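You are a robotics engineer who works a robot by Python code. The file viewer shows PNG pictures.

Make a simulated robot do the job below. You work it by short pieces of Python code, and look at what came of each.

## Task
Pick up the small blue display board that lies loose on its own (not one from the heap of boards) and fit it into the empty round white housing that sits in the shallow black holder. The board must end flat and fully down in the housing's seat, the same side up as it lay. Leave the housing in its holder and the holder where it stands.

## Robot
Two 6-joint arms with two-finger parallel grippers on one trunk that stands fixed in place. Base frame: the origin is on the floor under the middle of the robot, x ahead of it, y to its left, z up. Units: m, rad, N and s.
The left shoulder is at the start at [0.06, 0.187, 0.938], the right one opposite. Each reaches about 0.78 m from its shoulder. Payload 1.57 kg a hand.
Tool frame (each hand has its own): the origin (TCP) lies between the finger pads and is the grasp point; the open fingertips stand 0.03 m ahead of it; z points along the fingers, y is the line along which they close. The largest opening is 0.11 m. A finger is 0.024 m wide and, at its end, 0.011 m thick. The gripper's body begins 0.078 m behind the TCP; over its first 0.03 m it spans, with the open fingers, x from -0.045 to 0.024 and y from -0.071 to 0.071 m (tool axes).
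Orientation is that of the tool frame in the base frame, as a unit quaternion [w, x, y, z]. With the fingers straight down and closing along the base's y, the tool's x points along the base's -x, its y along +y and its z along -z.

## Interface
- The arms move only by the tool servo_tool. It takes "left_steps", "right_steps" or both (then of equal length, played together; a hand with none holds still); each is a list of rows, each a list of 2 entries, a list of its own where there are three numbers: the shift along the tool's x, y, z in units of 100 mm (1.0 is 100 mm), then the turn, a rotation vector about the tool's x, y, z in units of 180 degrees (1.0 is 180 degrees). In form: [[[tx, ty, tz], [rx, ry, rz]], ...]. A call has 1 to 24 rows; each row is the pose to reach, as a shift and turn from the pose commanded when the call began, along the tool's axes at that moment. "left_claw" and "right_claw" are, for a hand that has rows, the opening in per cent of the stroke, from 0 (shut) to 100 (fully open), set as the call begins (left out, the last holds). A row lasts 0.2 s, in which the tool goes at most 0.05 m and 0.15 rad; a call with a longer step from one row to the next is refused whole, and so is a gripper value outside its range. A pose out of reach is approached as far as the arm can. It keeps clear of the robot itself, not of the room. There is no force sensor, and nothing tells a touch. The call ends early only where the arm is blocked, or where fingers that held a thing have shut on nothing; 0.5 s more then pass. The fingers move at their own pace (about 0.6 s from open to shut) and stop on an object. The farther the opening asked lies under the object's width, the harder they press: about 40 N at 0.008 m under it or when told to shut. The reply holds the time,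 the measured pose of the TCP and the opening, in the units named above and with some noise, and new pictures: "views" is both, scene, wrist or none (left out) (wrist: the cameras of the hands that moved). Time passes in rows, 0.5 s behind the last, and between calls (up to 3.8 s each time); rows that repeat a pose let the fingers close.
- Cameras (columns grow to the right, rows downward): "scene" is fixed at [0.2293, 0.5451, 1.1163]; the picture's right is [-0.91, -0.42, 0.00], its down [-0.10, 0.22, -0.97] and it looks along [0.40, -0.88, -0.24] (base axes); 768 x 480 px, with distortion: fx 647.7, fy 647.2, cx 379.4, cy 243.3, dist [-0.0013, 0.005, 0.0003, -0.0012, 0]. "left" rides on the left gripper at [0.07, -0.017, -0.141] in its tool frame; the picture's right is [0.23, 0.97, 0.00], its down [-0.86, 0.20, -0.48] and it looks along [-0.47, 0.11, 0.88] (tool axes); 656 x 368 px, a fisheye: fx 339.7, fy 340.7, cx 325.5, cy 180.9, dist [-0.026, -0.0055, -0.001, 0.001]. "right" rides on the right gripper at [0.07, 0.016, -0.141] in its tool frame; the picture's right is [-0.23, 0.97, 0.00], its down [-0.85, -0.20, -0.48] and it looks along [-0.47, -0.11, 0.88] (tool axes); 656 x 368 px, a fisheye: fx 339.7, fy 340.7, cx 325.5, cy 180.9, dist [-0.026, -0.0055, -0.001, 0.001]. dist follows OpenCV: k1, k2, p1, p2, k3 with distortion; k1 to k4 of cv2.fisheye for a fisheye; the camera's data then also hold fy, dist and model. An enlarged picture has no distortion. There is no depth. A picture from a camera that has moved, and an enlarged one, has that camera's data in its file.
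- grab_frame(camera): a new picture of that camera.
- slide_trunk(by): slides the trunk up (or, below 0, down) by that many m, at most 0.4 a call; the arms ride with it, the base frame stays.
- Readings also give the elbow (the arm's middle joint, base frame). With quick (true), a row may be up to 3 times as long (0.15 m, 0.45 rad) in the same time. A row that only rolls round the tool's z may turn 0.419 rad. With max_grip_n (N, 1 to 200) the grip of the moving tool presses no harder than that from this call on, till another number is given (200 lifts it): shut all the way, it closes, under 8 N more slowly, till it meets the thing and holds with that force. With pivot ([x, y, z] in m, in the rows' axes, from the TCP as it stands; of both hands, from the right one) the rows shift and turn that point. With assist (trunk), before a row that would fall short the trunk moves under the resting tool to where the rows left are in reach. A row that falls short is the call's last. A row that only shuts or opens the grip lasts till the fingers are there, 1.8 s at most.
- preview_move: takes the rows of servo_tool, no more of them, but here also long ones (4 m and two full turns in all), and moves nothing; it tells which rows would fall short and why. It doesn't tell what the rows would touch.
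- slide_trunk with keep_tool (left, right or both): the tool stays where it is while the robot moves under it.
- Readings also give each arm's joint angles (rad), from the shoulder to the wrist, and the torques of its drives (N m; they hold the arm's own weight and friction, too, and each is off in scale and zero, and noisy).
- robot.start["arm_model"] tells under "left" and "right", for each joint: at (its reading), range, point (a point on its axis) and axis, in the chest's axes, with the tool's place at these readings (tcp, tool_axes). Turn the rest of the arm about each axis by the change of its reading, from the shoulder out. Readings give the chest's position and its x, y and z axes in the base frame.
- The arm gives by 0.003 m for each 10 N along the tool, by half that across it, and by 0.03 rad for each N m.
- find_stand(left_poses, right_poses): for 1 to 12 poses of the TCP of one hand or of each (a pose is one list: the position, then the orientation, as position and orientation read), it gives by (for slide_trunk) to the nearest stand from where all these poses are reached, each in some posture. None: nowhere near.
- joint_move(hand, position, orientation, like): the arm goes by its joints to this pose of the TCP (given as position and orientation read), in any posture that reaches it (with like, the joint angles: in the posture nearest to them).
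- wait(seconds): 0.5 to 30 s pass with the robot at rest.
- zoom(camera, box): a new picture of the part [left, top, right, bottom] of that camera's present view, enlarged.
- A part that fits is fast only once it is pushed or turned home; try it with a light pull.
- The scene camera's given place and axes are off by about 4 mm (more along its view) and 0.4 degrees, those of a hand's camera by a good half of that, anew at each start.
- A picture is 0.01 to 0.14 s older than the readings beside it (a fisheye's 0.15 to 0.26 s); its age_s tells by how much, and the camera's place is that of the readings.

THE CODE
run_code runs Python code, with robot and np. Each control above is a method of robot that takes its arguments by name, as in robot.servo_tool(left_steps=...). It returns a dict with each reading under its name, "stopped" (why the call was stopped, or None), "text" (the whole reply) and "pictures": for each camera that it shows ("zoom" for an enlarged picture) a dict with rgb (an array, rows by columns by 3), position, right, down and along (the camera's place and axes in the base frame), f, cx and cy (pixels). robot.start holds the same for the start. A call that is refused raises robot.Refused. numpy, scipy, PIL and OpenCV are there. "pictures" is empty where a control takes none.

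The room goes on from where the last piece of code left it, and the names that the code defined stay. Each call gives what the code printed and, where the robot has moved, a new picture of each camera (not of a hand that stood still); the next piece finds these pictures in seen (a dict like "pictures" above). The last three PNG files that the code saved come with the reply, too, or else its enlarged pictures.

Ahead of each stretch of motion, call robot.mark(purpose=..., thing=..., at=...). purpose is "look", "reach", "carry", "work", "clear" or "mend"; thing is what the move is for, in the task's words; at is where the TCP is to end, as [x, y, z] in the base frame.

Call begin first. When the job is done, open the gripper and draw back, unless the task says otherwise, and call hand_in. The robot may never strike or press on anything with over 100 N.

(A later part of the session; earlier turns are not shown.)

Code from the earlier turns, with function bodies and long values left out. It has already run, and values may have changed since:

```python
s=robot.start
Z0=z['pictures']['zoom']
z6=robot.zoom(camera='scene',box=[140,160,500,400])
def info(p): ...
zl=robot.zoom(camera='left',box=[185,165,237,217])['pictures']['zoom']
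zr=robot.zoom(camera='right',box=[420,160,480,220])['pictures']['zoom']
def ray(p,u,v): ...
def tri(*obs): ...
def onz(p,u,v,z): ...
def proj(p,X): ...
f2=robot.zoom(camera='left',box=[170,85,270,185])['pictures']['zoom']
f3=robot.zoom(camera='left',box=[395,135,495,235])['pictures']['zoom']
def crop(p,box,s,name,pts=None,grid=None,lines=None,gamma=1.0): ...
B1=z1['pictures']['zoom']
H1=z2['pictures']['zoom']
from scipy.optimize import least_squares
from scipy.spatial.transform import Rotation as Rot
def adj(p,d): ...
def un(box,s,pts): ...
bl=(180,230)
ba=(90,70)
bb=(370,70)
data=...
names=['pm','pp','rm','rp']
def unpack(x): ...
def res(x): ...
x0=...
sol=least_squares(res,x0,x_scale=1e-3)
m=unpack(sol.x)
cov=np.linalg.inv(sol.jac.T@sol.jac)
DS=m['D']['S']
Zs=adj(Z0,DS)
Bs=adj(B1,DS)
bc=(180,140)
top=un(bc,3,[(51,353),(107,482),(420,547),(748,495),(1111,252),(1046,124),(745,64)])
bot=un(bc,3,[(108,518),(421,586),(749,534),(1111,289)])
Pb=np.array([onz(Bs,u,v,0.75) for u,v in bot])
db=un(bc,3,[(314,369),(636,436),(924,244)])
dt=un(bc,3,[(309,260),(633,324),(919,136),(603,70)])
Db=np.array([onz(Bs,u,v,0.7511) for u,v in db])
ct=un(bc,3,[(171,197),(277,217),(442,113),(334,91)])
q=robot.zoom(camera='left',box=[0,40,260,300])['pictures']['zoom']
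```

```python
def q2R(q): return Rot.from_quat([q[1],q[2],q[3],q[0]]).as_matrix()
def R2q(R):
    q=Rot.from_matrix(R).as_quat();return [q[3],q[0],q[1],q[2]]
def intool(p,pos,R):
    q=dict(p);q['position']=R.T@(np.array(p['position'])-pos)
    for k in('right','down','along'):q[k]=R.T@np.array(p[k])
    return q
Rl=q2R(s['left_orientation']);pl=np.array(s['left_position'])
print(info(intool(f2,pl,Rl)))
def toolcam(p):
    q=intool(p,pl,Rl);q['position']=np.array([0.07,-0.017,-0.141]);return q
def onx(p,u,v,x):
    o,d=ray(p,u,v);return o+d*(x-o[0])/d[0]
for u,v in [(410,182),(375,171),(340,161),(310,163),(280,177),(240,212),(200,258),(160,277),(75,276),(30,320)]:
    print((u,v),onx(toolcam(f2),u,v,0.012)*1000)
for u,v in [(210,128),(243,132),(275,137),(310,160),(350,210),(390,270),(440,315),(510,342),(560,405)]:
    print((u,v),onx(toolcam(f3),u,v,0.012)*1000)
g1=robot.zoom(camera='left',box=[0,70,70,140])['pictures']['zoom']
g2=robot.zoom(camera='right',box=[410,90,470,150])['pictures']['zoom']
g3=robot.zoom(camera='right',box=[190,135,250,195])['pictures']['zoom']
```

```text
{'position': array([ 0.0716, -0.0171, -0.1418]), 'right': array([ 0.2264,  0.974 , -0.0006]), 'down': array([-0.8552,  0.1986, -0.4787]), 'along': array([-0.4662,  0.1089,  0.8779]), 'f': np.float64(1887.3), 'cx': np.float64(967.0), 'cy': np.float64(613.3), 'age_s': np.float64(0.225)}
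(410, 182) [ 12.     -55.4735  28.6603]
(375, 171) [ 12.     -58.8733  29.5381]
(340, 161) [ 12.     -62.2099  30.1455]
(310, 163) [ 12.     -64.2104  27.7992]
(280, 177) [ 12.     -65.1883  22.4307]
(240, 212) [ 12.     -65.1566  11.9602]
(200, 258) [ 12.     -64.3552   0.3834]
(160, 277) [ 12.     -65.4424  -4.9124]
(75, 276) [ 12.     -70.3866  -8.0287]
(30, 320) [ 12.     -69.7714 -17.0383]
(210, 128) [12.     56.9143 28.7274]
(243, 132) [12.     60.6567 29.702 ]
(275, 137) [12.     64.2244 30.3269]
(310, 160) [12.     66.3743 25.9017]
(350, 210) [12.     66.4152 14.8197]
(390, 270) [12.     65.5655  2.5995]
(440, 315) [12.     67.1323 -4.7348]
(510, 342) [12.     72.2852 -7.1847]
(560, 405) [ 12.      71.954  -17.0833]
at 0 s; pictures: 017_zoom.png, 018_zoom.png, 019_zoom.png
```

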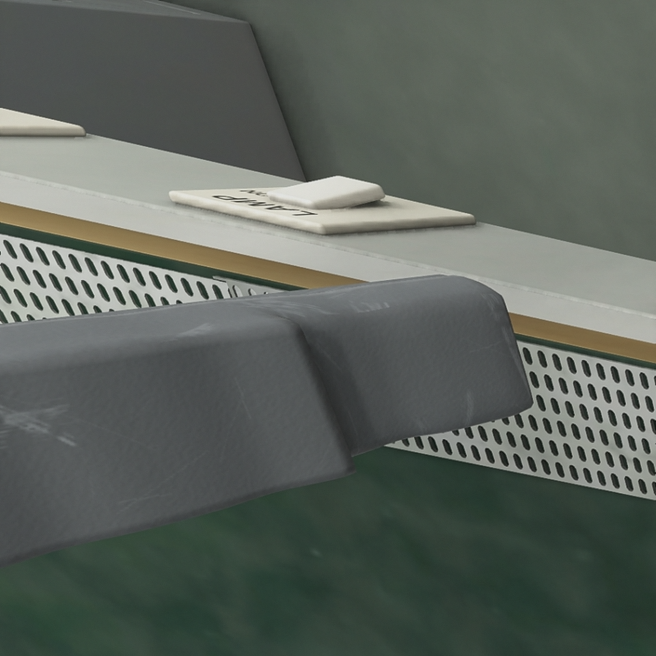

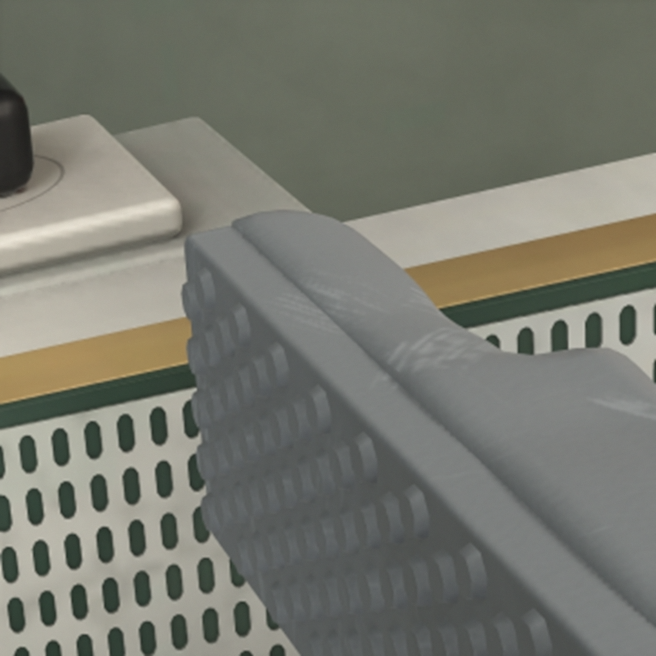

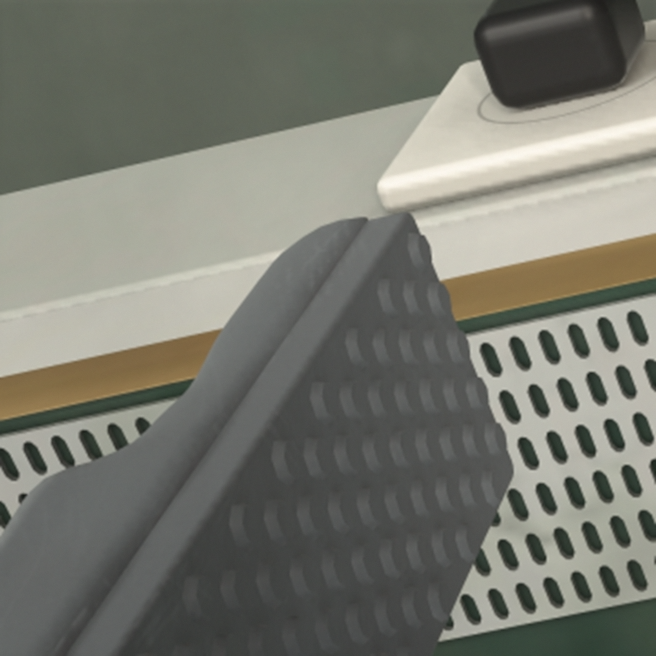

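```python
S0=adj(s['pictures']['scene'],DS)
Z6=adj(z6['pictures']['zoom'],DS)
print('feeder corners',onz(Z6,258,378,0.75),onz(Z6,342,325,0.75),onz(Z6,60,345,0.75))
print('feeder cable',[onz(Z6,u,v,0.752) for u,v in [(290,378),(360,381),(450,397),(530,405)]])
QL=adj(q,m['D']['L'])
cl=np.array([(268,555),(240,552),(218,538),(214,515),(228,475),(260,432),(310,385),(350,338),(380,290),(398,245),(420,212),(460,190),(490,177)],float)
cs=np.array([(335,45),(352,30),(380,23),(410,35),(440,70),(465,120),(480,170),(500,225),(530,285),(570,335),(610,385),(635,435),(645,475)],float)
def dens(c,n=20): return np.vstack([np.linspace(c[i],c[i+1],n) for i in range(len(c)-1)])
for u,v in cs:
    best=min((tri((Z6,u,v),(QL,a,b)) for a,b in dens(cl)),key=lambda t:t[1][0]);print((u,v),best)
def Rtilt(th,yaw=0):
    R=np.array([[-np.cos(th),0,np.sin(th)],[0,1,0],[-np.sin(th),0,-np.cos(th)]])
    return Rot.from_euler('z',yaw).as_matrix()@R
pr=np.array(s['right_position']);Rr=q2R(s['right_orientation'])
def row(p0,R0,p,R): return [list(R0.T@(p-p0)/0.1),list(Rot.from_matrix(R0.T@R).as_rotvec()/np.pi)]
CORN=np.array([0.012,0,0.030])
for th in (26,30,34):
    R=Rtilt(np.radians(th))
    rows=[row(pr,Rr,np.array(c)-R@CORN,R) for c in [(0.69,-0.128,0.80),(0.706,-0.128,0.752),(0.70,-0.128,0.80),(0.621,-0.053,0.80),(0.621,-0.053,0.778)]]
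    print(th,robot.preview_move(right_steps=rows)['text'])
zz=robot.zoom(camera='scene',box=[70,405,118,453])
```

```text
feeder corners [ 0.7473 -0.1712  0.75  ] [ 0.7494 -0.289   0.75  ] [ 0.9201 -0.1592  0.75  ]
feeder cable [array([ 0.724 , -0.1771,  0.752 ]), array([ 0.6763, -0.1939,  0.752 ]), array([ 0.6061, -0.1966,  0.752 ]), array([ 0.551 , -0.2082,  0.752 ])]
(np.float64(335.0), np.float64(45.0)) (array([ 0.7214, -0.2451,  0.9814]), [np.float64(1.13), np.float64(1.13)])
(np.float64(352.0), np.float64(30.0)) (array([ 0.6952, -0.2249,  0.9966]), [np.float64(0.6), np.float64(0.6)])
(np.float64(380.0), np.float64(23.0)) (array([ 0.6837, -0.243 ,  1.0004]), [np.float64(0.12), np.float64(0.12)])
(np.float64(410.0), np.float64(35.0)) (array([ 0.6687, -0.2589,  0.9911]), [np.float64(0.04), np.float64(0.04)])
(np.float64(440.0), np.float64(70.0)) (array([ 0.6496, -0.2681,  0.966 ]), [np.float64(0.13), np.float64(0.13)])
(np.float64(465.0), np.float64(120.0)) (array([ 0.6289, -0.2667,  0.9318]), [np.float64(0.23), np.float64(0.23)])
(np.float64(480.0), np.float64(170.0)) (array([ 0.6162, -0.2644,  0.8972]), [np.float64(0.11), np.float64(0.11)])
(np.float64(500.0), np.float64(225.0)) (array([ 0.5995, -0.2636,  0.8586]), [np.float64(0.28), np.float64(0.28)])
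(np.float64(530.0), np.float64(285.0)) (array([ 0.5757, -0.264 ,  0.8169]), [np.float64(0.37), np.float64(0.37)])
(np.float64(570.0), np.float64(335.0)) (array([ 0.5428, -0.26  ,  0.7859]), [np.float64(0.3), np.float64(0.3)])
(np.float64(610.0), np.float64(385.0)) (array([ 0.513 , -0.2624,  0.7526]), [np.float64(0.0), np.float64(0.0)])
(np.float64(635.0), np.float64(435.0)) (array([ 0.4947, -0.2664,  0.7165]), [np.float64(0.02), np.float64(0.02)])
(np.float64(645.0), np.float64(475.0)) (array([ 0.4855, -0.2637,  0.6888]), [np.float64(0.11), np.float64(0.11)])
26 every row is in reach
30 every row is in reach
34 every row is in reach
at 0 s; pictures: scene, 023_zoom.png
```

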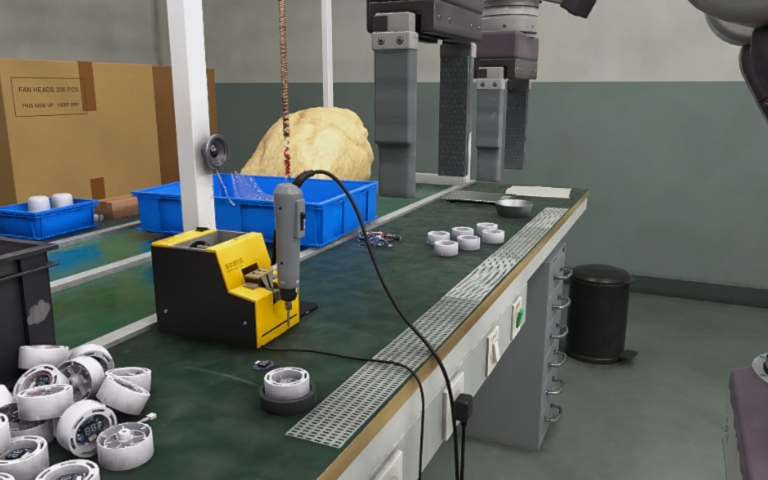

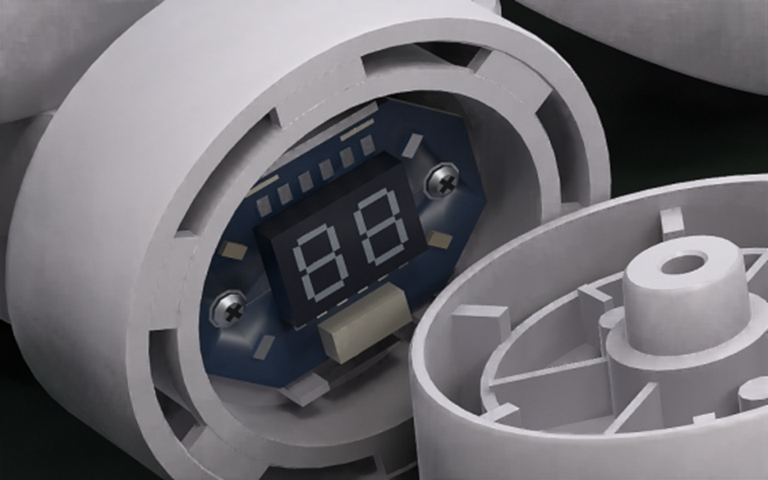

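```python
TH=np.radians(32);RG=Rtilt(TH)
cmd={'p':np.array([0.4108,-0.1978,1.0497]),'R':Rtilt(0)}
LOG=[]
def play(poses,claw=None,**kw):
    rows=[row(cmd['p'],cmd['R'],p,R) for p,R in poses]
    if claw is not None: kw['right_claw']=claw
    r=robot.servo_tool(right_steps=rows,**kw)
    cmd['p'],cmd['R']=poses[-1]
    LOG.append((dict(cmd),r))
    print('stopped',r['stopped'],'t',r['time'],'pos',r['right_position'],'cmd',cmd['p'],'q',r['right_orientation'],'open',r['right_opening'],'tq',r['right_joint torques'],'chest',r['chest position'])
    return r
def line(p,R,n):
    rv=Rot.from_matrix(cmd['R'].T@R).as_rotvec();out=[]
    for i in range(1,n+1):
        t=i/n;e=t*t*(3-2*t)
        out.append((cmd['p']+(p-cmd['p'])*e,cmd['R']@Rot.from_rotvec(rv*e).as_matrix()))
    return out
pre=np.array([0.7057,-0.1278,0.770])-RG@CORN
robot.mark(purpose='reach',thing='small blue display board',at=list(np.array([0.7057,-0.1278,0.7515])-RG@CORN))
r=play(line(pre,RG,14),claw=24,views='both')
print(r['text'])
```

```text
stopped None t 4.0 pos [0.6999, -0.1287, 0.8021] cmd [ 0.7    -0.1278  0.8018] q [0.274, 0.001, 0.962, 0.0] open 0.0267 tq [0.3, -14.47, -0.08, -5.44, -0.11, -0.69, 0.11] chest [0.0013, -0.0001, 0.9374]
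time: 4.0
left_position: [0.399, 0.0798, 1.0749]
left_orientation: [-0.001, 0.001, 1.0, 0.0]
left_opening: 0.1097
left_joint angles: [-0.307, 0.368, 0.0, 0.812, 0.0, 1.962, 0.305]
left_joint torques: [0.18, -10.93, -0.59, -5.28, -0.09, 0.02, 0.03]
left_elbow: [0.1884, 0.1469, 1.1916]
right_position: [0.6999, -0.1287, 0.8021]
right_orientation: [0.274, 0.001, 0.962, 0.0]
right_opening: 0.0267
right_joint angles: [-0.117, 1.04, 0.0, 0.834, -0.096, 0.717, 0.173]
right_joint torques: [0.3, -14.47, -0.08, -5.44, -0.11, -0.69, 0.11]
right_elbow: [0.3227, -0.1573, 1.0533]
right joints allow a turn about the tool's z of: [2.793, -3.142]
trunk travel left (down, up): [-0.466, 0.524]
chest position: [0.0013, -0.0001, 0.9374]
chest axes: [[1.0, 0.0, -0.0018], [0.0, 1.0, 0.0001], [0.0018, -0.0001, 1.0]]
at 4 s; pictures: scene, right
```

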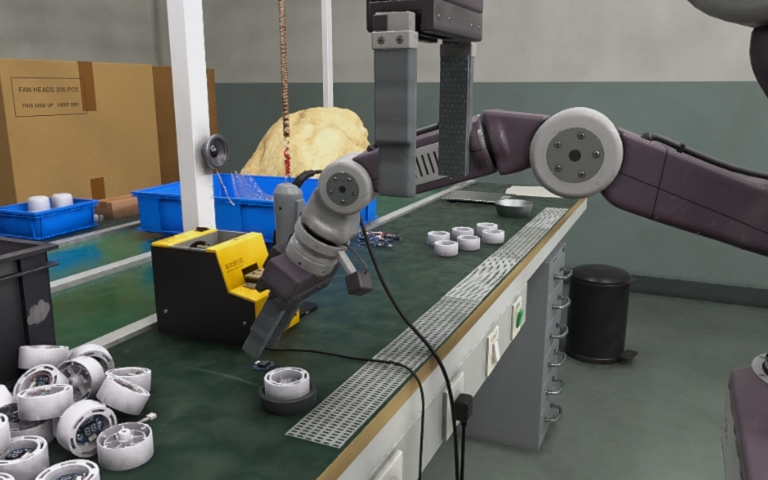

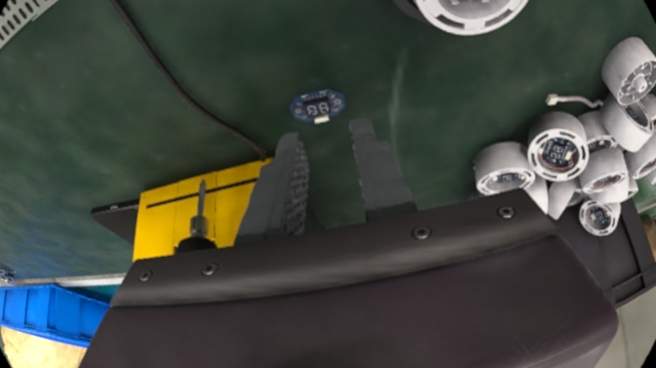

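```python
r1=r
W1=robot.zoom(camera='right',box=[270,65,380,175])['pictures']['zoom']
S1=robot.zoom(camera='scene',box=[220,325,308,380])['pictures']['zoom']
W1h=robot.zoom(camera='right',box=[400,0,540,60])['pictures']['zoom']
print(info(W1),info(S1))
print(info(intool(W1,np.array(r1['right_position']),q2R(r1['right_orientation']))))
print(info(intool(W1,cmd['p'],cmd['R'])))
print(info(intool(zr,pr,Rr)))
```

```text
{'position': array([ 0.5648, -0.112 ,  0.8844]), 'right': array([0.1935, 0.974 , 0.118 ]), 'down': array([ 0.4761, -0.1984,  0.8567]), 'along': array([ 0.8579, -0.1096, -0.5021]), 'f': np.float64(1919.3), 'cx': np.float64(330.8), 'cy': np.float64(688.8), 'age_s': np.float64(0.26)} {'position': array([0.2293, 0.5451, 1.1163]), 'right': array([-0.9091, -0.4166,  0.    ]), 'down': array([-0.0987,  0.2154, -0.9715]), 'along': array([ 0.4047, -0.8832, -0.2369]), 'f': np.float64(5652.6), 'cx': np.float64(1389.9), 'cy': np.float64(-713.3), 'age_s': np.float64(0.024)}
{'position': array([ 0.0715,  0.0165, -0.1411]), 'right': array([-0.2248,  0.9744,  0.0011]), 'down': array([-0.8564, -0.197 , -0.4772]), 'along': array([-0.4648, -0.1082,  0.8788]), 'f': np.float64(1919.3), 'cx': np.float64(330.8), 'cy': np.float64(688.8), 'age_s': np.float64(0.26)}
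{'position': array([ 0.0709,  0.0158, -0.1417]), 'right': array([-0.2266,  0.974 ,  0.0025]), 'down': array([-0.8577, -0.1984, -0.4742]), 'along': array([-0.4615, -0.1096,  0.8804]), 'f': np.float64(1919.3), 'cx': np.float64(330.8), 'cy': np.float64(688.8), 'age_s': np.float64(0.26)}
{'position': array([ 0.071 ,  0.0178, -0.1419]), 'right': array([-0.2269,  0.9739, -0.0015]), 'down': array([-0.8535, -0.1995, -0.4812]), 'along': array([-0.469 , -0.1079,  0.8767]), 'f': np.float64(2447.2), 'cx': np.float64(-628.3), 'cy': np.float64(256.8), 'age_s': np.float64(0.227)}
at 4 s; pictures: 027_zoom.png, 028_zoom.png, 029_zoom.png
```

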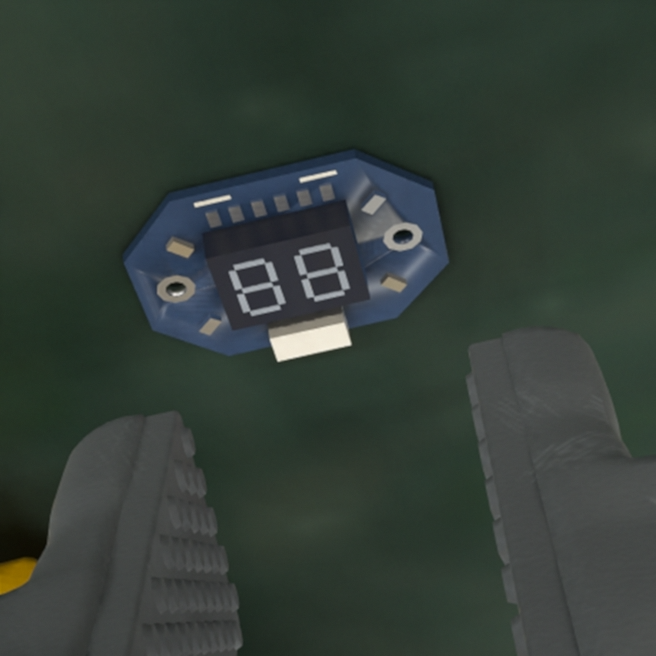

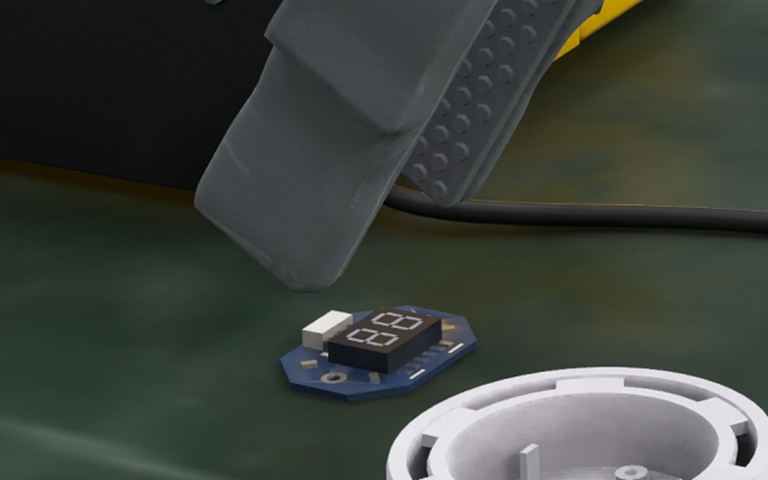

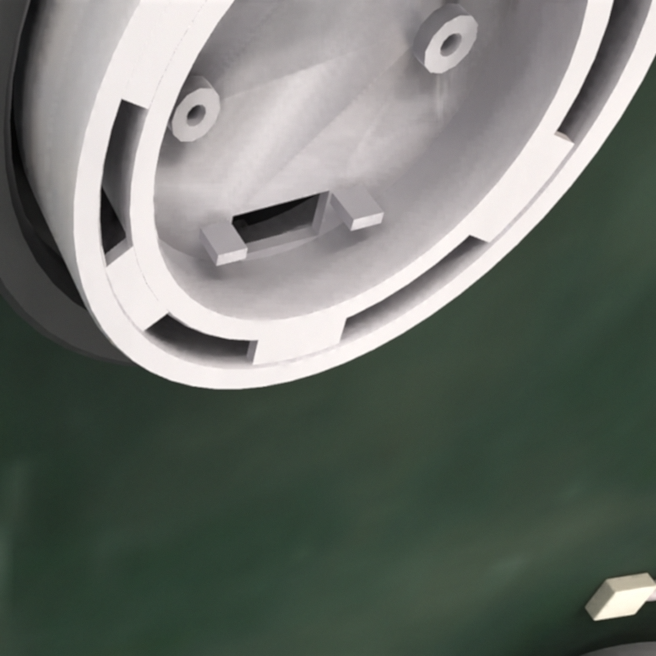

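```python
crop(W1,(110,135,470,375),3,'a.png',grid=20,gamma=0.6)
crop(W1,(100,310,560,510),3,'b.png',grid=20,gamma=0.6)
crop(S1,(180,120,520,410),3,'c.png',grid=20,gamma=0.6)
```

```text
at 4 s; pictures: a.png, b.png, c.png
```

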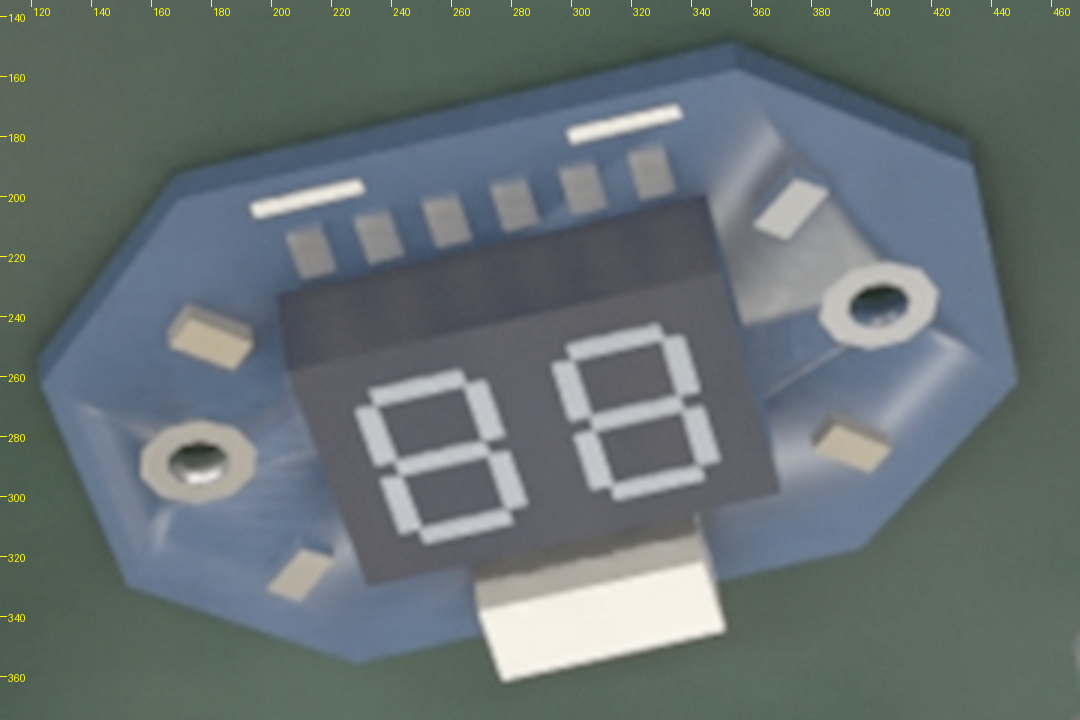

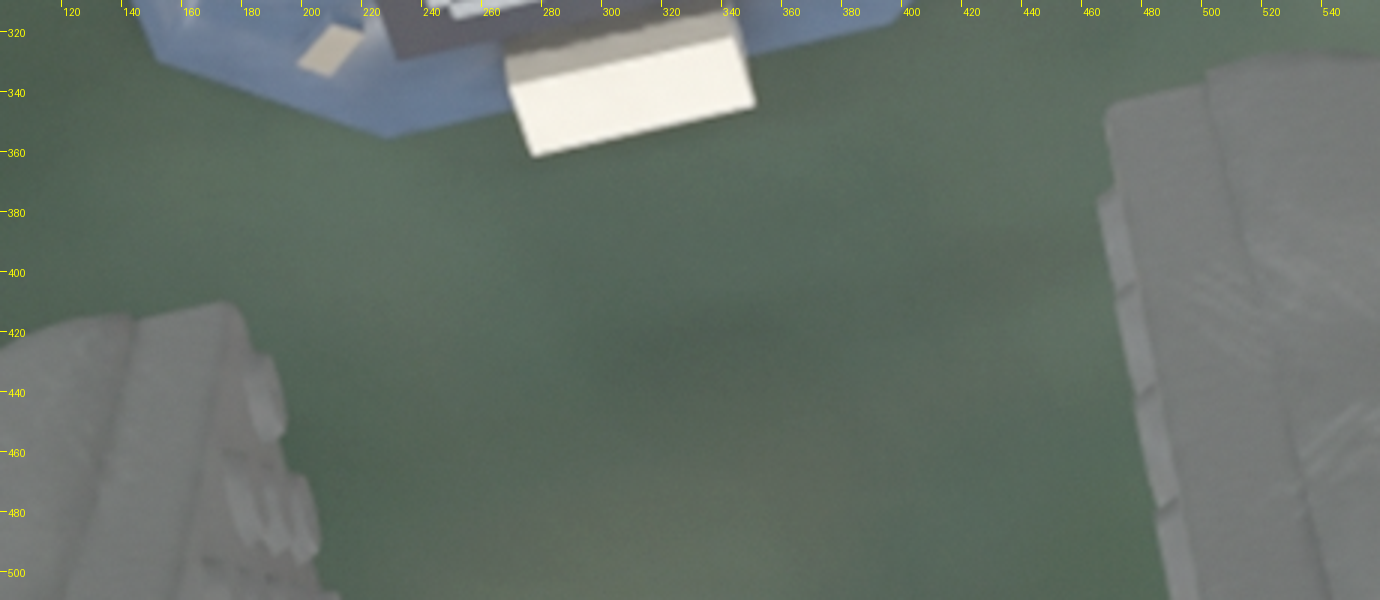

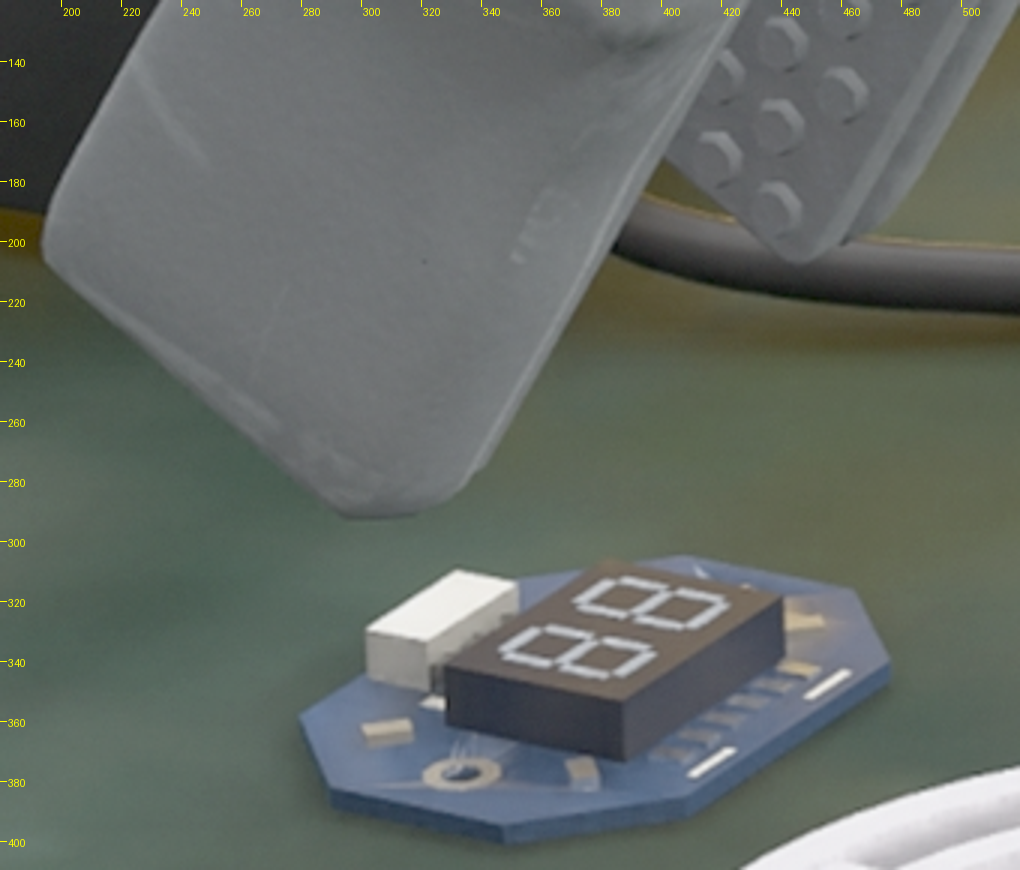

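```python
crop(W1h,(150,0,500,290),3,'a.png',grid=20,gamma=1.5)
L1=robot.zoom(camera='left',box=[0,150,220,330])['pictures']['zoom']
```

```text
at 4 s; pictures: a.png
```

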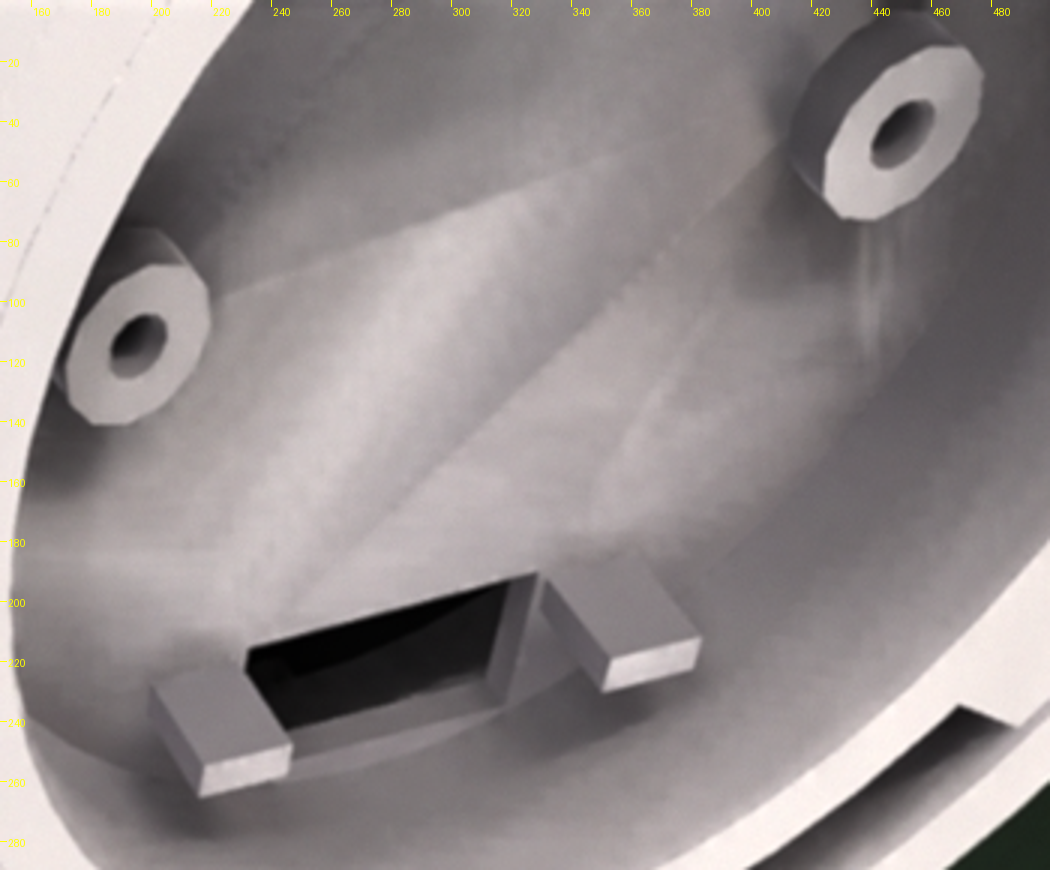

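```python
from scipy.ndimage import map_coordinates,gaussian_filter
PAR=dict(bx=.7064,by=-.1276,byaw=0,zt=.75,t=.0011,a=.01175,b=.016,a2=.0052,b2=.0091,x0=-.0065,x1=.0043,dy=.00725,hd=.0031,c0=.008,c1=.0115,cy=.004,hc=.0026,hy=.0118,
 hx=.6211,hyy=-.0534,hyaw=0,zp=.7745,py=.0118,px=0,r0=.0128,r1=.0139,ry0=.0054,ry1=.0085,zrib=.7776,zr=.7836,zi=.7832,Ro=.026,Ri=.0183)
def bmodel(g):
    M={}
    for sx,nx in((1,'+'),(-1,'-')):
        for sy,ny in((1,'+'),(-1,'-')):
            for z,nz in((g['t'],'t'),(0,'b')):
                M['L'+nx+ny+nz]=(sx*g['a'],sy*g['b2'],z);M['S'+nx+ny+nz]=(sx*g['a2'],sy*g['b'],z)
            x=g['x1'] if sx>0 else g['x0']
            M['D'+nx+ny+'b']=(x,sy*g['dy'],g['t']);M['D'+nx+ny+'t']=(x,sy*g['dy'],g['t']+g['hd'])
            M['C'+nx+ny+'t']=(g['c1'] if sx>0 else g['c0'],sy*g['cy'],g['t']+g['hc'])
            M['H'+ny]=(0,sy*g['hy'],g['t'])
    return {k:np.array(v) for k,v in M.items()}
def hmodel(g):
    M={'pm':(g['px'],-g['py'],g['zp']),'pp':(g['px'],g['py'],g['zp'])}
    for n,sy in(('rm',-1),('rp',1)):
        M[n]=((g['r0']+g['r1'])/2,sy*(g['ry0']+g['ry1'])/2,g['zrib'])
        ys=sorted([sy*g['ry0'],sy*g['ry1']])
        for i in(0,1):
            for j,nn in enumerate('lh'): M[n+str(i)+nn]=(g['r%d'%i],ys[j],g['zrib'])
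    R=Rot.from_euler('z',g['hyaw']).as_matrix()
    return {k:R@np.array(v)+[g['hx'],g['hyy'],0] for k,v in M.items()}
def U(box,s,d): return {k:un(box,s,[v])[0] for k,v in d.items()}
oW1=U((110,135),3,{'L--t':(178,200),'L-+t':(738,69),'S-+t':(973,164),'S++t':(1018,381),'L++t':(862,548),'L+-t':(358,664),'S+-t':(128,586),'S--t':(40,381),'L--b':(174,174),'L-+b':(734,42),'S-+b':(968,137),'D--b':(277,296),'D-+b':(706,194),'D--t':(289,373),'D-+t':(722,270),'D++t':(781,491),'D+-t':(368,586),'C--t':(478,611),'C-+t':(703,560),'C++t':(726,630),'C+-t':(503,682),'H-':(198,461),'H+':(878,305)})
oB1=U((180,140),3,{'L++t':(51,353),'S++t':(107,482),'S-+t':(420,547),'L-+t':(748,495),'L--t':(1111,252),'S--t':(1046,124),'S+-t':(745,64),'S++b':(108,518),'S-+b':(421,586),'L-+b':(749,534),'L--b':(1111,289),'D++b':(314,369),'D-+b':(636,436),'D--b':(924,244),'D++t':(309,260),'D-+t':(633,324),'D--t':(919,136),'D+-t':(603,70),'C++t':(171,197),'C-+t':(277,217),'C--t':(442,113),'C+-t':(334,91),'H+':(342,456)})
oW1h=U((150,0),3,{'pm':(138,346),'pp':(903,134),'rm0l':(203,765),'rm0h':(293,743),'rm1h':(289,775),'rm1l':(199,797),'rp0l':(610,659),'rp0h':(702,635),'rp1h':(694,668),'rp1l':(602,692)})
oH1=U((90,70),4,{'rm1h':(774,529),'rm0h':(809,536),'rm0l':(875,489),'rm1l':(840,482),'rp1l':(534,702),'rp0l':(568,709)});oH1['pm']=data['S']['pts']['pm']
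OBS=[('W1',W1,oW1),('S',B1,oB1),('W1',W1h,oW1h),('S',H1,oH1),('L',zl,data['L']['pts']),('R',zr,data['R']['pts'])]
def snap(p,pts,cen,w=4):
    # move rough points to the strongest edge along the local gradient
    g=gaussian_filter(p['rgb'].astype(float).mean(2),1.0);gy,gx=np.gradient(g);out=[]
    for u,v in pts:
        ui,vi=int(round(u)),int(round(v));sl=(slice(max(vi-w,0),vi+w+1),slice(max(ui-w,0),ui+w+1))
        J=np.array([[(gx[sl]**2).sum(),(gx[sl]*gy[sl]).sum()],[(gx[sl]*gy[sl]).sum(),(gy[sl]**2).sum()]]);n=np.linalg.eigh(J)[1][:,1]
        ts=np.linspace(-w,w,81);mm=np.abs(map_coordinates(gx*n[0]+gy*n[1],[v+ts*n[1],u+ts*n[0]],order=3,mode='nearest'));t=ts[mm.argmax()]
        out.append((u+t*n[0],v+t*n[1]))
    return out
CIR=[]
for k in 'SLR':
    CIR.append((k,data[k]['p'],snap(data[k]['p'],data[k]['out'],None),snap(data[k]['p'],data[k]['inn'],None)))
CIR.append(('W1',W1h,snap(W1h,[(225,388),(330,370),(450,302),(560,200),(640,90),(150,374)],None),snap(W1h,[(154,200),(170,272),(250,319),(350,298),(450,226),(540,115),(578,30),(190,70)],None)))
CAMS=['S','L','R','W1']
def solve():
    keys=list(PAR)
    def unp(x): return dict(zip(keys,x)),{c:x[len(keys)+6*i:len(keys)+6*i+6] for i,c in enumerate(CAMS)}
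    def f(x):
        g,D=unp(x);R=Rot.from_euler('z',g['byaw']).as_matrix()
        M={k:R@v+[g['bx'],g['by'],g['zt']] for k,v in bmodel(g).items()};M.update(hmodel(g));r=[]
        for c,p,o in OBS:
            pp=adj(p,D[c]);r+=list(((proj(pp,np.array([M[k] for k in o]))-np.array(list(o.values())))/0.5).ravel())
        for c,p,o,i in CIR:
            pp=adj(p,D[c])
            r+=[(np.linalg.norm(onz(pp,u,v,g['zr'])[:2]-[g['hx'],g['hyy']])-g['Ro'])/0.00012 for u,v in o]
            r+=[(np.linalg.norm(onz(pp,u,v,g['zi'])[:2]-[g['hx'],g['hyy']])-g['Ri'])/0.00012 for u,v in i]
        for c in CAMS:
            sg=(0.003,0.005) if c=='S' else (0.002,0.005)
            r+=list(D[c][:3]/sg[0])+list(D[c][3:]/sg[1])
        return np.array(r)
    so=least_squares(f,np.r_[list(PAR.values()),np.zeros(6*len(CAMS))],x_scale=1e-3,loss='soft_l1')
    g,D=unp(so.x);print({k:round(v*1000,2) for k,v in g.items()},D,so.cost,len(so.fun),np.abs(so.fun).max());return g,D
G,D=solve();G={k:float(v) for k,v in G.items()}
w=adj(W1,D['W1']);sc=adj(S1,D['S'])
c,e=tri((w,*un((100,310),3,[(232,301)])[0]),(sc,*un((180,120),3,[(797,263)])[0]));print('pad corner -y',c,e)
print('stud',tri((w,*un((100,310),3,[(274,398)])[0]),(sc,*un((180,120),3,[(773,209)])[0])))
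for uv in [(232,301),(1110,105),(135,320),(1205,85),(240,310),(1104,115)]: print(uv,onz(w,*un((100,310),3,[uv])[0],c[2]))
print('cmd corner',cmd['p']+RG@CORN)
```

```text
{'bx': np.float64(709.51), 'by': np.float64(-129.6), 'byaw': np.float64(2.35), 'zt': np.float64(750.06), 't': np.float64(1.21), 'a': np.float64(11.89), 'b': np.float64(15.91), 'a2': np.float64(5.31), 'b2': np.float64(9.27), 'x0': np.float64(-6.78), 'x1': np.float64(4.21), 'dy': np.float64(7.28), 'hd': np.float64(3.43), 'c0': np.float64(7.53), 'c1': np.float64(11.31), 'cy': np.float64(4.06), 'hc': np.float64(2.78), 'hy': np.float64(11.87), 'hx': np.float64(623.23), 'hyy': np.float64(-54.63), 'hyaw': np.float64(1.4), 'zp': np.float64(774.73), 'py': np.float64(11.87), 'px': np.float64(-0.02), 'r0': np.float64(12.83), 'r1': np.float64(13.9), 'ry0': np.float64(5.41), 'ry1': np.float64(8.49), 'zrib': np.float64(777.75), 'zr': np.float64(783.52), 'zi': np.float64(783.2), 'Ro': np.float64(26.12), 'Ri': np.float64(18.43)} {'S': array([-0.0016,  0.0009,  0.0002, -0.0037, -0.0009, -0.0002]), 'L': array([ 0.0022,  0.0014, -0.0026,  0.0006,  0.0006,  0.0009]), 'R': array([-0.0002, -0.001 , -0.0002,  0.0006,  0.003 ,  0.0003]), 'W1': array([-0.0007, -0.0007,  0.003 ,  0.0009,  0.0033, -0.0006])} 56.893196146993766 236 6.973533001685371
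pad corner -y [ 0.7043 -0.1415  0.7712] [np.float64(0.03), np.float64(0.03)]
stud (array([ 0.7051, -0.1407,  0.7745]), [np.float64(0.17), np.float64(0.17)])
(232, 301) [ 0.7043 -0.1415  0.7712]
(1110, 105) [ 0.7043 -0.1133  0.7712]
(135, 320) [ 0.7042 -0.1447  0.7712]
(1205, 85) [ 0.7044 -0.1103  0.7712]
(240, 310) [ 0.7048 -0.1414  0.7712]
(1104, 115) [ 0.7047 -0.1135  0.7712]
cmd corner [ 0.7057 -0.1278  0.77  ]
at 4 s; pictures: none, as the robot has not moved
```

```python
tgt=cmd['p']+np.array([0.0038,-0.0022,-0.0191])
robot.mark(purpose='reach',thing='small blue display board',at=list(tgt))
r2=play(line(tgt,RG,4))
W2=robot.zoom(camera='right',box=[270,65,380,175])['pictures']['zoom']
S2=robot.zoom(camera='scene',box=[220,325,308,380])['pictures']['zoom']
print(info(W2))
crop(W2,(100,250,560,500),3,'b.png',grid=20,gamma=0.6)
crop(S2,(240,260,520,440),4,'c.png',grid=20,gamma=0.6)
```

```text
stopped None t 5.0 pos [0.7027, -0.1283, 0.7829] cmd [ 0.7038 -0.13    0.7827] q [0.274, 0.001, 0.962, 0.0] open 0.0267 tq [0.68, -14.7, -0.01, -5.02, -0.13, -0.77, 0.16] chest [0.0014, -0.0001, 0.9374]
{'position': array([ 0.5703, -0.113 ,  0.8666]), 'right': array([0.1968, 0.9732, 0.1195]), 'down': array([ 0.475 , -0.2013,  0.8567]), 'along': array([ 0.8577, -0.1118, -0.5018]), 'f': np.float64(1919.3), 'cx': np.float64(330.8), 'cy': np.float64(688.8), 'age_s': np.float64(0.249)}
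at 5 s; pictures: scene, right, b.png, c.png
```

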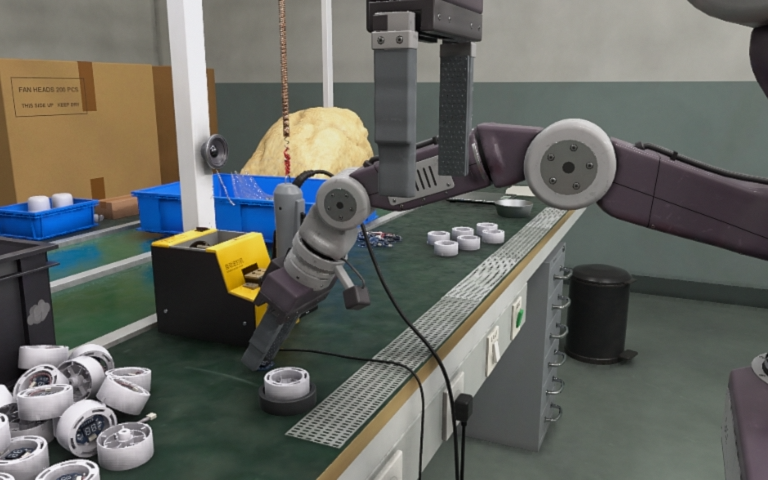

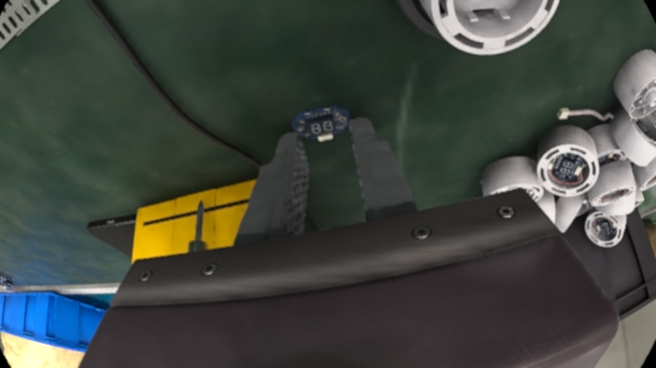

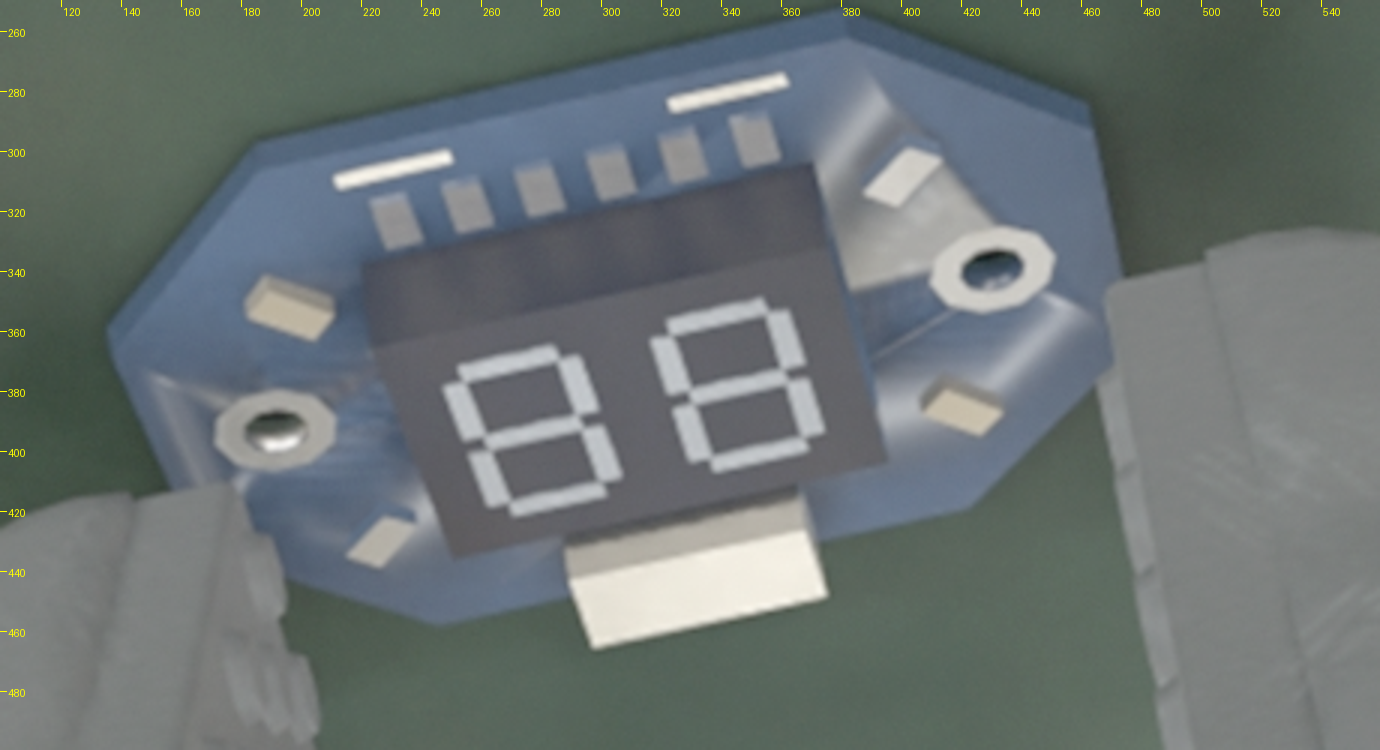

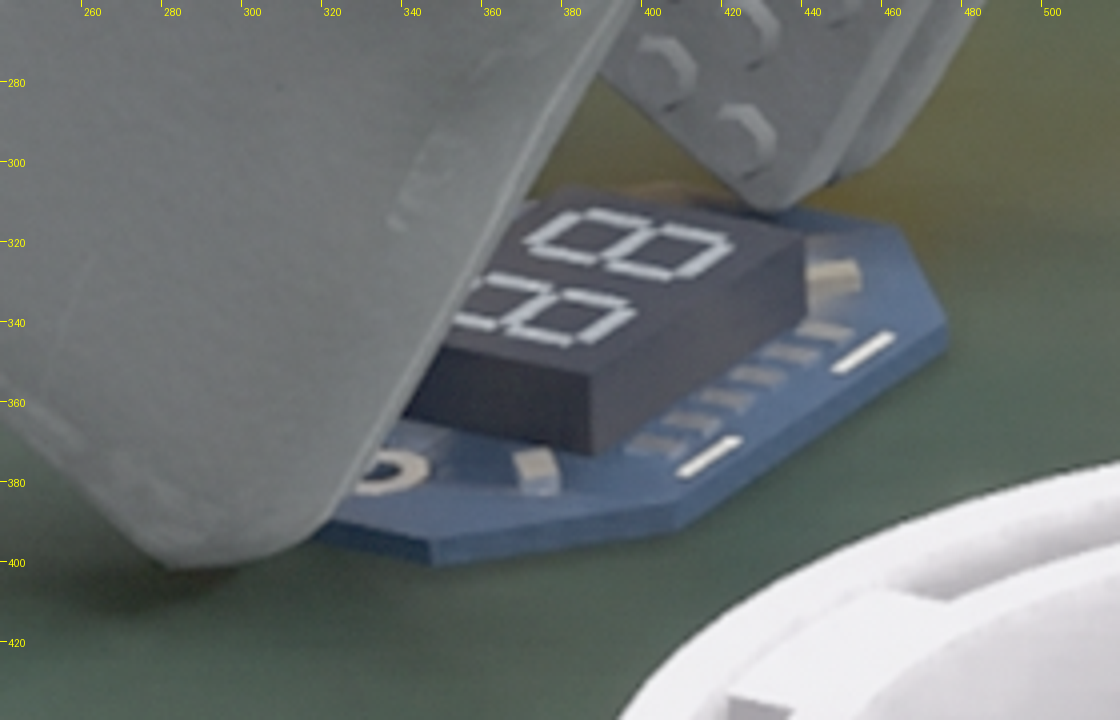

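```python
BM=bmodel(G);HM=hmodel(G)
Rb0=Rot.from_euler('z',G['byaw']).as_matrix()
BW={k:Rb0@v+[G['bx'],G['by'],G['zt']] for k,v in BM.items()}
def campose(obs,M,d0,sp=0.001,sr=0.003,circ=()):
    def f(d):
        r=[]
        for p,o in obs: r+=list(((proj(adj(p,d),np.array([M[k] for k in o]))-np.array(list(o.values())))/0.4).ravel())
        for p,o,i in circ:
            pp=adj(p,d)
            r+=[(np.linalg.norm(onz(pp,u,v,G['zr'])[:2]-[G['hx'],G['hyy']])-G['Ro'])/0.0001 for u,v in o]
            r+=[(np.linalg.norm(onz(pp,u,v,G['zi'])[:2]-[G['hx'],G['hyy']])-G['Ri'])/0.0001 for u,v in i]
        return np.r_[r,(d-d0)[:3]/sp,(d-d0)[3:]/sr]
    so=least_squares(f,d0,x_scale=1e-3,loss='soft_l1');print('cam',so.x,round(so.cost,1),len(so.fun));return so.x
oW2=U((100,250),3,{'L--t':(260,171),'L-+t':(847,38),'S-+t':(1095,131),'L++t':(970,508),'L+-t':(440,626),'L--b':(255,143),'L-+b':(842,8),'S-+b':(1089,102),'D--b':(361,267),'D-+b':(812,162),'D--t':(375,351),'D-+t':(829,245),'D++t':(889,460),'D+-t':(454,557),'C--t':(570,581),'C-+t':(806,529),'C++t':(829,596),'C+-t':(594,650),'H-':(275,430),'H+':(992,269)})
d2=campose([(W2,oW2)],BW,D['W1'])
w2=adj(W2,d2);sc2=adj(S2,D['S'])
print(w2['position']-w['position'])
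c,e=tri((w2,*un((100,250),3,[(232,481)])[0]),(sc2,*un((240,260),4,[(770,212)])[0]));print('pad corner -y',c,e)
print(onz(w2,*un((100,250),3,[(1110,285)])[0],c[2]))
```

```text
cam [-0.0043 -0.0005  0.0055 -0.0002  0.005   0.0025] 21.1 46
[ 0.002  -0.0009 -0.0153]
pad corner -y [ 0.7091 -0.1431  0.7526] [np.float64(0.61), np.float64(0.61)]
[ 0.71   -0.1142  0.7526]
at 5 s; pictures: none, as the robot has not moved
```

```python
crop(W2,(120,240,500,480),2,'a.png',pts=list(oW2.values()),gamma=0.6)
crop(W1,(100,130,480,370),2,'b.png',pts=list(oW1.values()),gamma=0.6)
crop(B1,(180,140,570,350),2,'c.png',pts=list(oB1.values()),gamma=0.6)
for p,o in((w2,oW2),(w,oW1),(adj(B1,D['S']),oB1)):
    print({k:tuple(np.round(proj(p,BW[k])[0]-o[k],1).tolist()) for k in o})
```

```text
{'L--t': (-0.7, 1.0), 'L-+t': (0.4, -0.2), 'S-+t': (-0.5, -0.1), 'L++t': (0.2, 0.0), 'L+-t': (0.1, -0.1), 'L--b': (-0.0, 0.5), 'L-+b': (0.3, -0.0), 'S-+b': (-0.5, -0.1), 'D--b': (0.2, -0.4), 'D-+b': (0.9, 0.0), 'D--t': (-1.2, -0.4), 'D-+t': (-0.0, 0.3), 'D++t': (-0.0, 0.7), 'D+-t': (-0.1, 0.7), 'C--t': (-0.2, 0.3), 'C-+t': (0.6, 0.0), 'C++t': (-0.3, -0.0), 'C+-t': (-0.2, -0.8), 'H-': (0.5, -0.1), 'H+': (0.1, -0.4)}
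{'L--t': (0.1, 0.3), 'L-+t': (-0.1, -0.3), 'S-+t': (-0.1, 0.2), 'S++t': (0.4, 0.1), 'L++t': (0.1, -0.1), 'L+-t': (-0.4, -0.5), 'S+-t': (-0.2, 0.2), 'S--t': (-0.2, 0.8), 'L--b': (0.5, -0.1), 'L-+b': (-0.3, -0.3), 'S-+b': (-0.3, 0.4), 'D--b': (0.3, -0.3), 'D-+b': (0.6, -0.0), 'D--t': (-0.7, -0.3), 'D-+t': (-0.5, 0.2), 'D++t': (0.1, 0.2), 'D+-t': (-0.1, 0.1), 'C--t': (0.2, 0.5), 'C-+t': (0.8, 0.3), 'C++t': (-0.1, -0.2), 'C+-t': (-0.2, -0.6), 'H-': (0.2, -0.0), 'H+': (0.2, -0.7)}
{'L++t': (0.2, -0.9), 'S++t': (-0.2, -1.0), 'S-+t': (-0.4, -0.7), 'L-+t': (-0.2, 0.2), 'L--t': (0.0, -0.8), 'S--t': (0.5, 0.4), 'S+-t': (-1.0, -0.2), 'S++b': (0.1, 0.2), 'S-+b': (-0.2, -0.5), 'L-+b': (0.1, 0.3), 'L--b': (0.5, -0.2), 'D++b': (0.3, 0.5), 'D-+b': (0.1, 0.5), 'D--b': (-0.2, 0.4), 'D++t': (0.3, -0.2), 'D-+t': (-0.6, 0.6), 'D--t': (-0.0, -0.3), 'D+-t': (-0.8, 0.2), 'C++t': (-0.2, -0.4), 'C-+t': (0.8, 0.4), 'C--t': (-0.0, 0.0), 'C+-t': (-0.2, 0.0), 'H+': (0.9, 0.5)}
at 5 s; pictures: a.png, b.png, c.png
```

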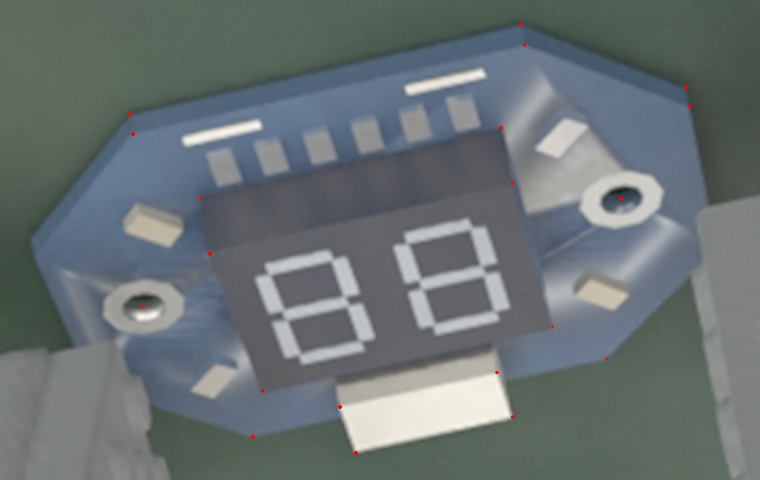

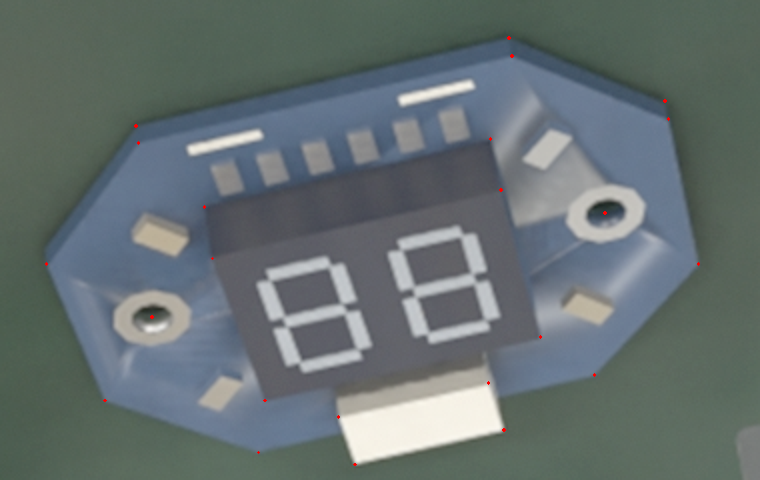

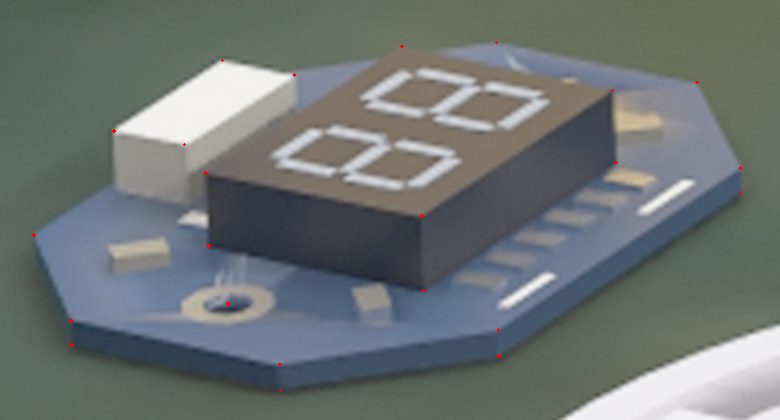

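```python
W2b=robot.zoom(camera='right',box=[270,65,380,175])['pictures']['zoom']
S2b=robot.zoom(camera='scene',box=[220,325,308,380])['pictures']['zoom']
zz=robot.zoom(camera='right',box=[420,0,570,70]);W2h=zz['pictures']['zoom'];print(zz['text'])
print(info(W2b))
crop(W2b,(120,240,500,480),2,'a.png',pts=list(oW2.values()),gamma=0.6)
crop(S2b,(240,260,520,440),4,'c.png',grid=20,gamma=0.6)
crop(W2h,(0,0,656,656),1,'b.png',pts=proj(adj(W2h,d2),np.array(list(HM.values()))))
```

```text
2.56 times; it has an f, cx and cy of its own
{'position': array([ 0.5703, -0.113 ,  0.8666]), 'right': array([0.1968, 0.9732, 0.1195]), 'down': array([ 0.475 , -0.2013,  0.8567]), 'along': array([ 0.8577, -0.1118, -0.5018]), 'f': np.float64(1919.3), 'cx': np.float64(330.8), 'cy': np.float64(688.8), 'age_s': np.float64(0.249)}
at 5 s; pictures: a.png, c.png, b.png
```

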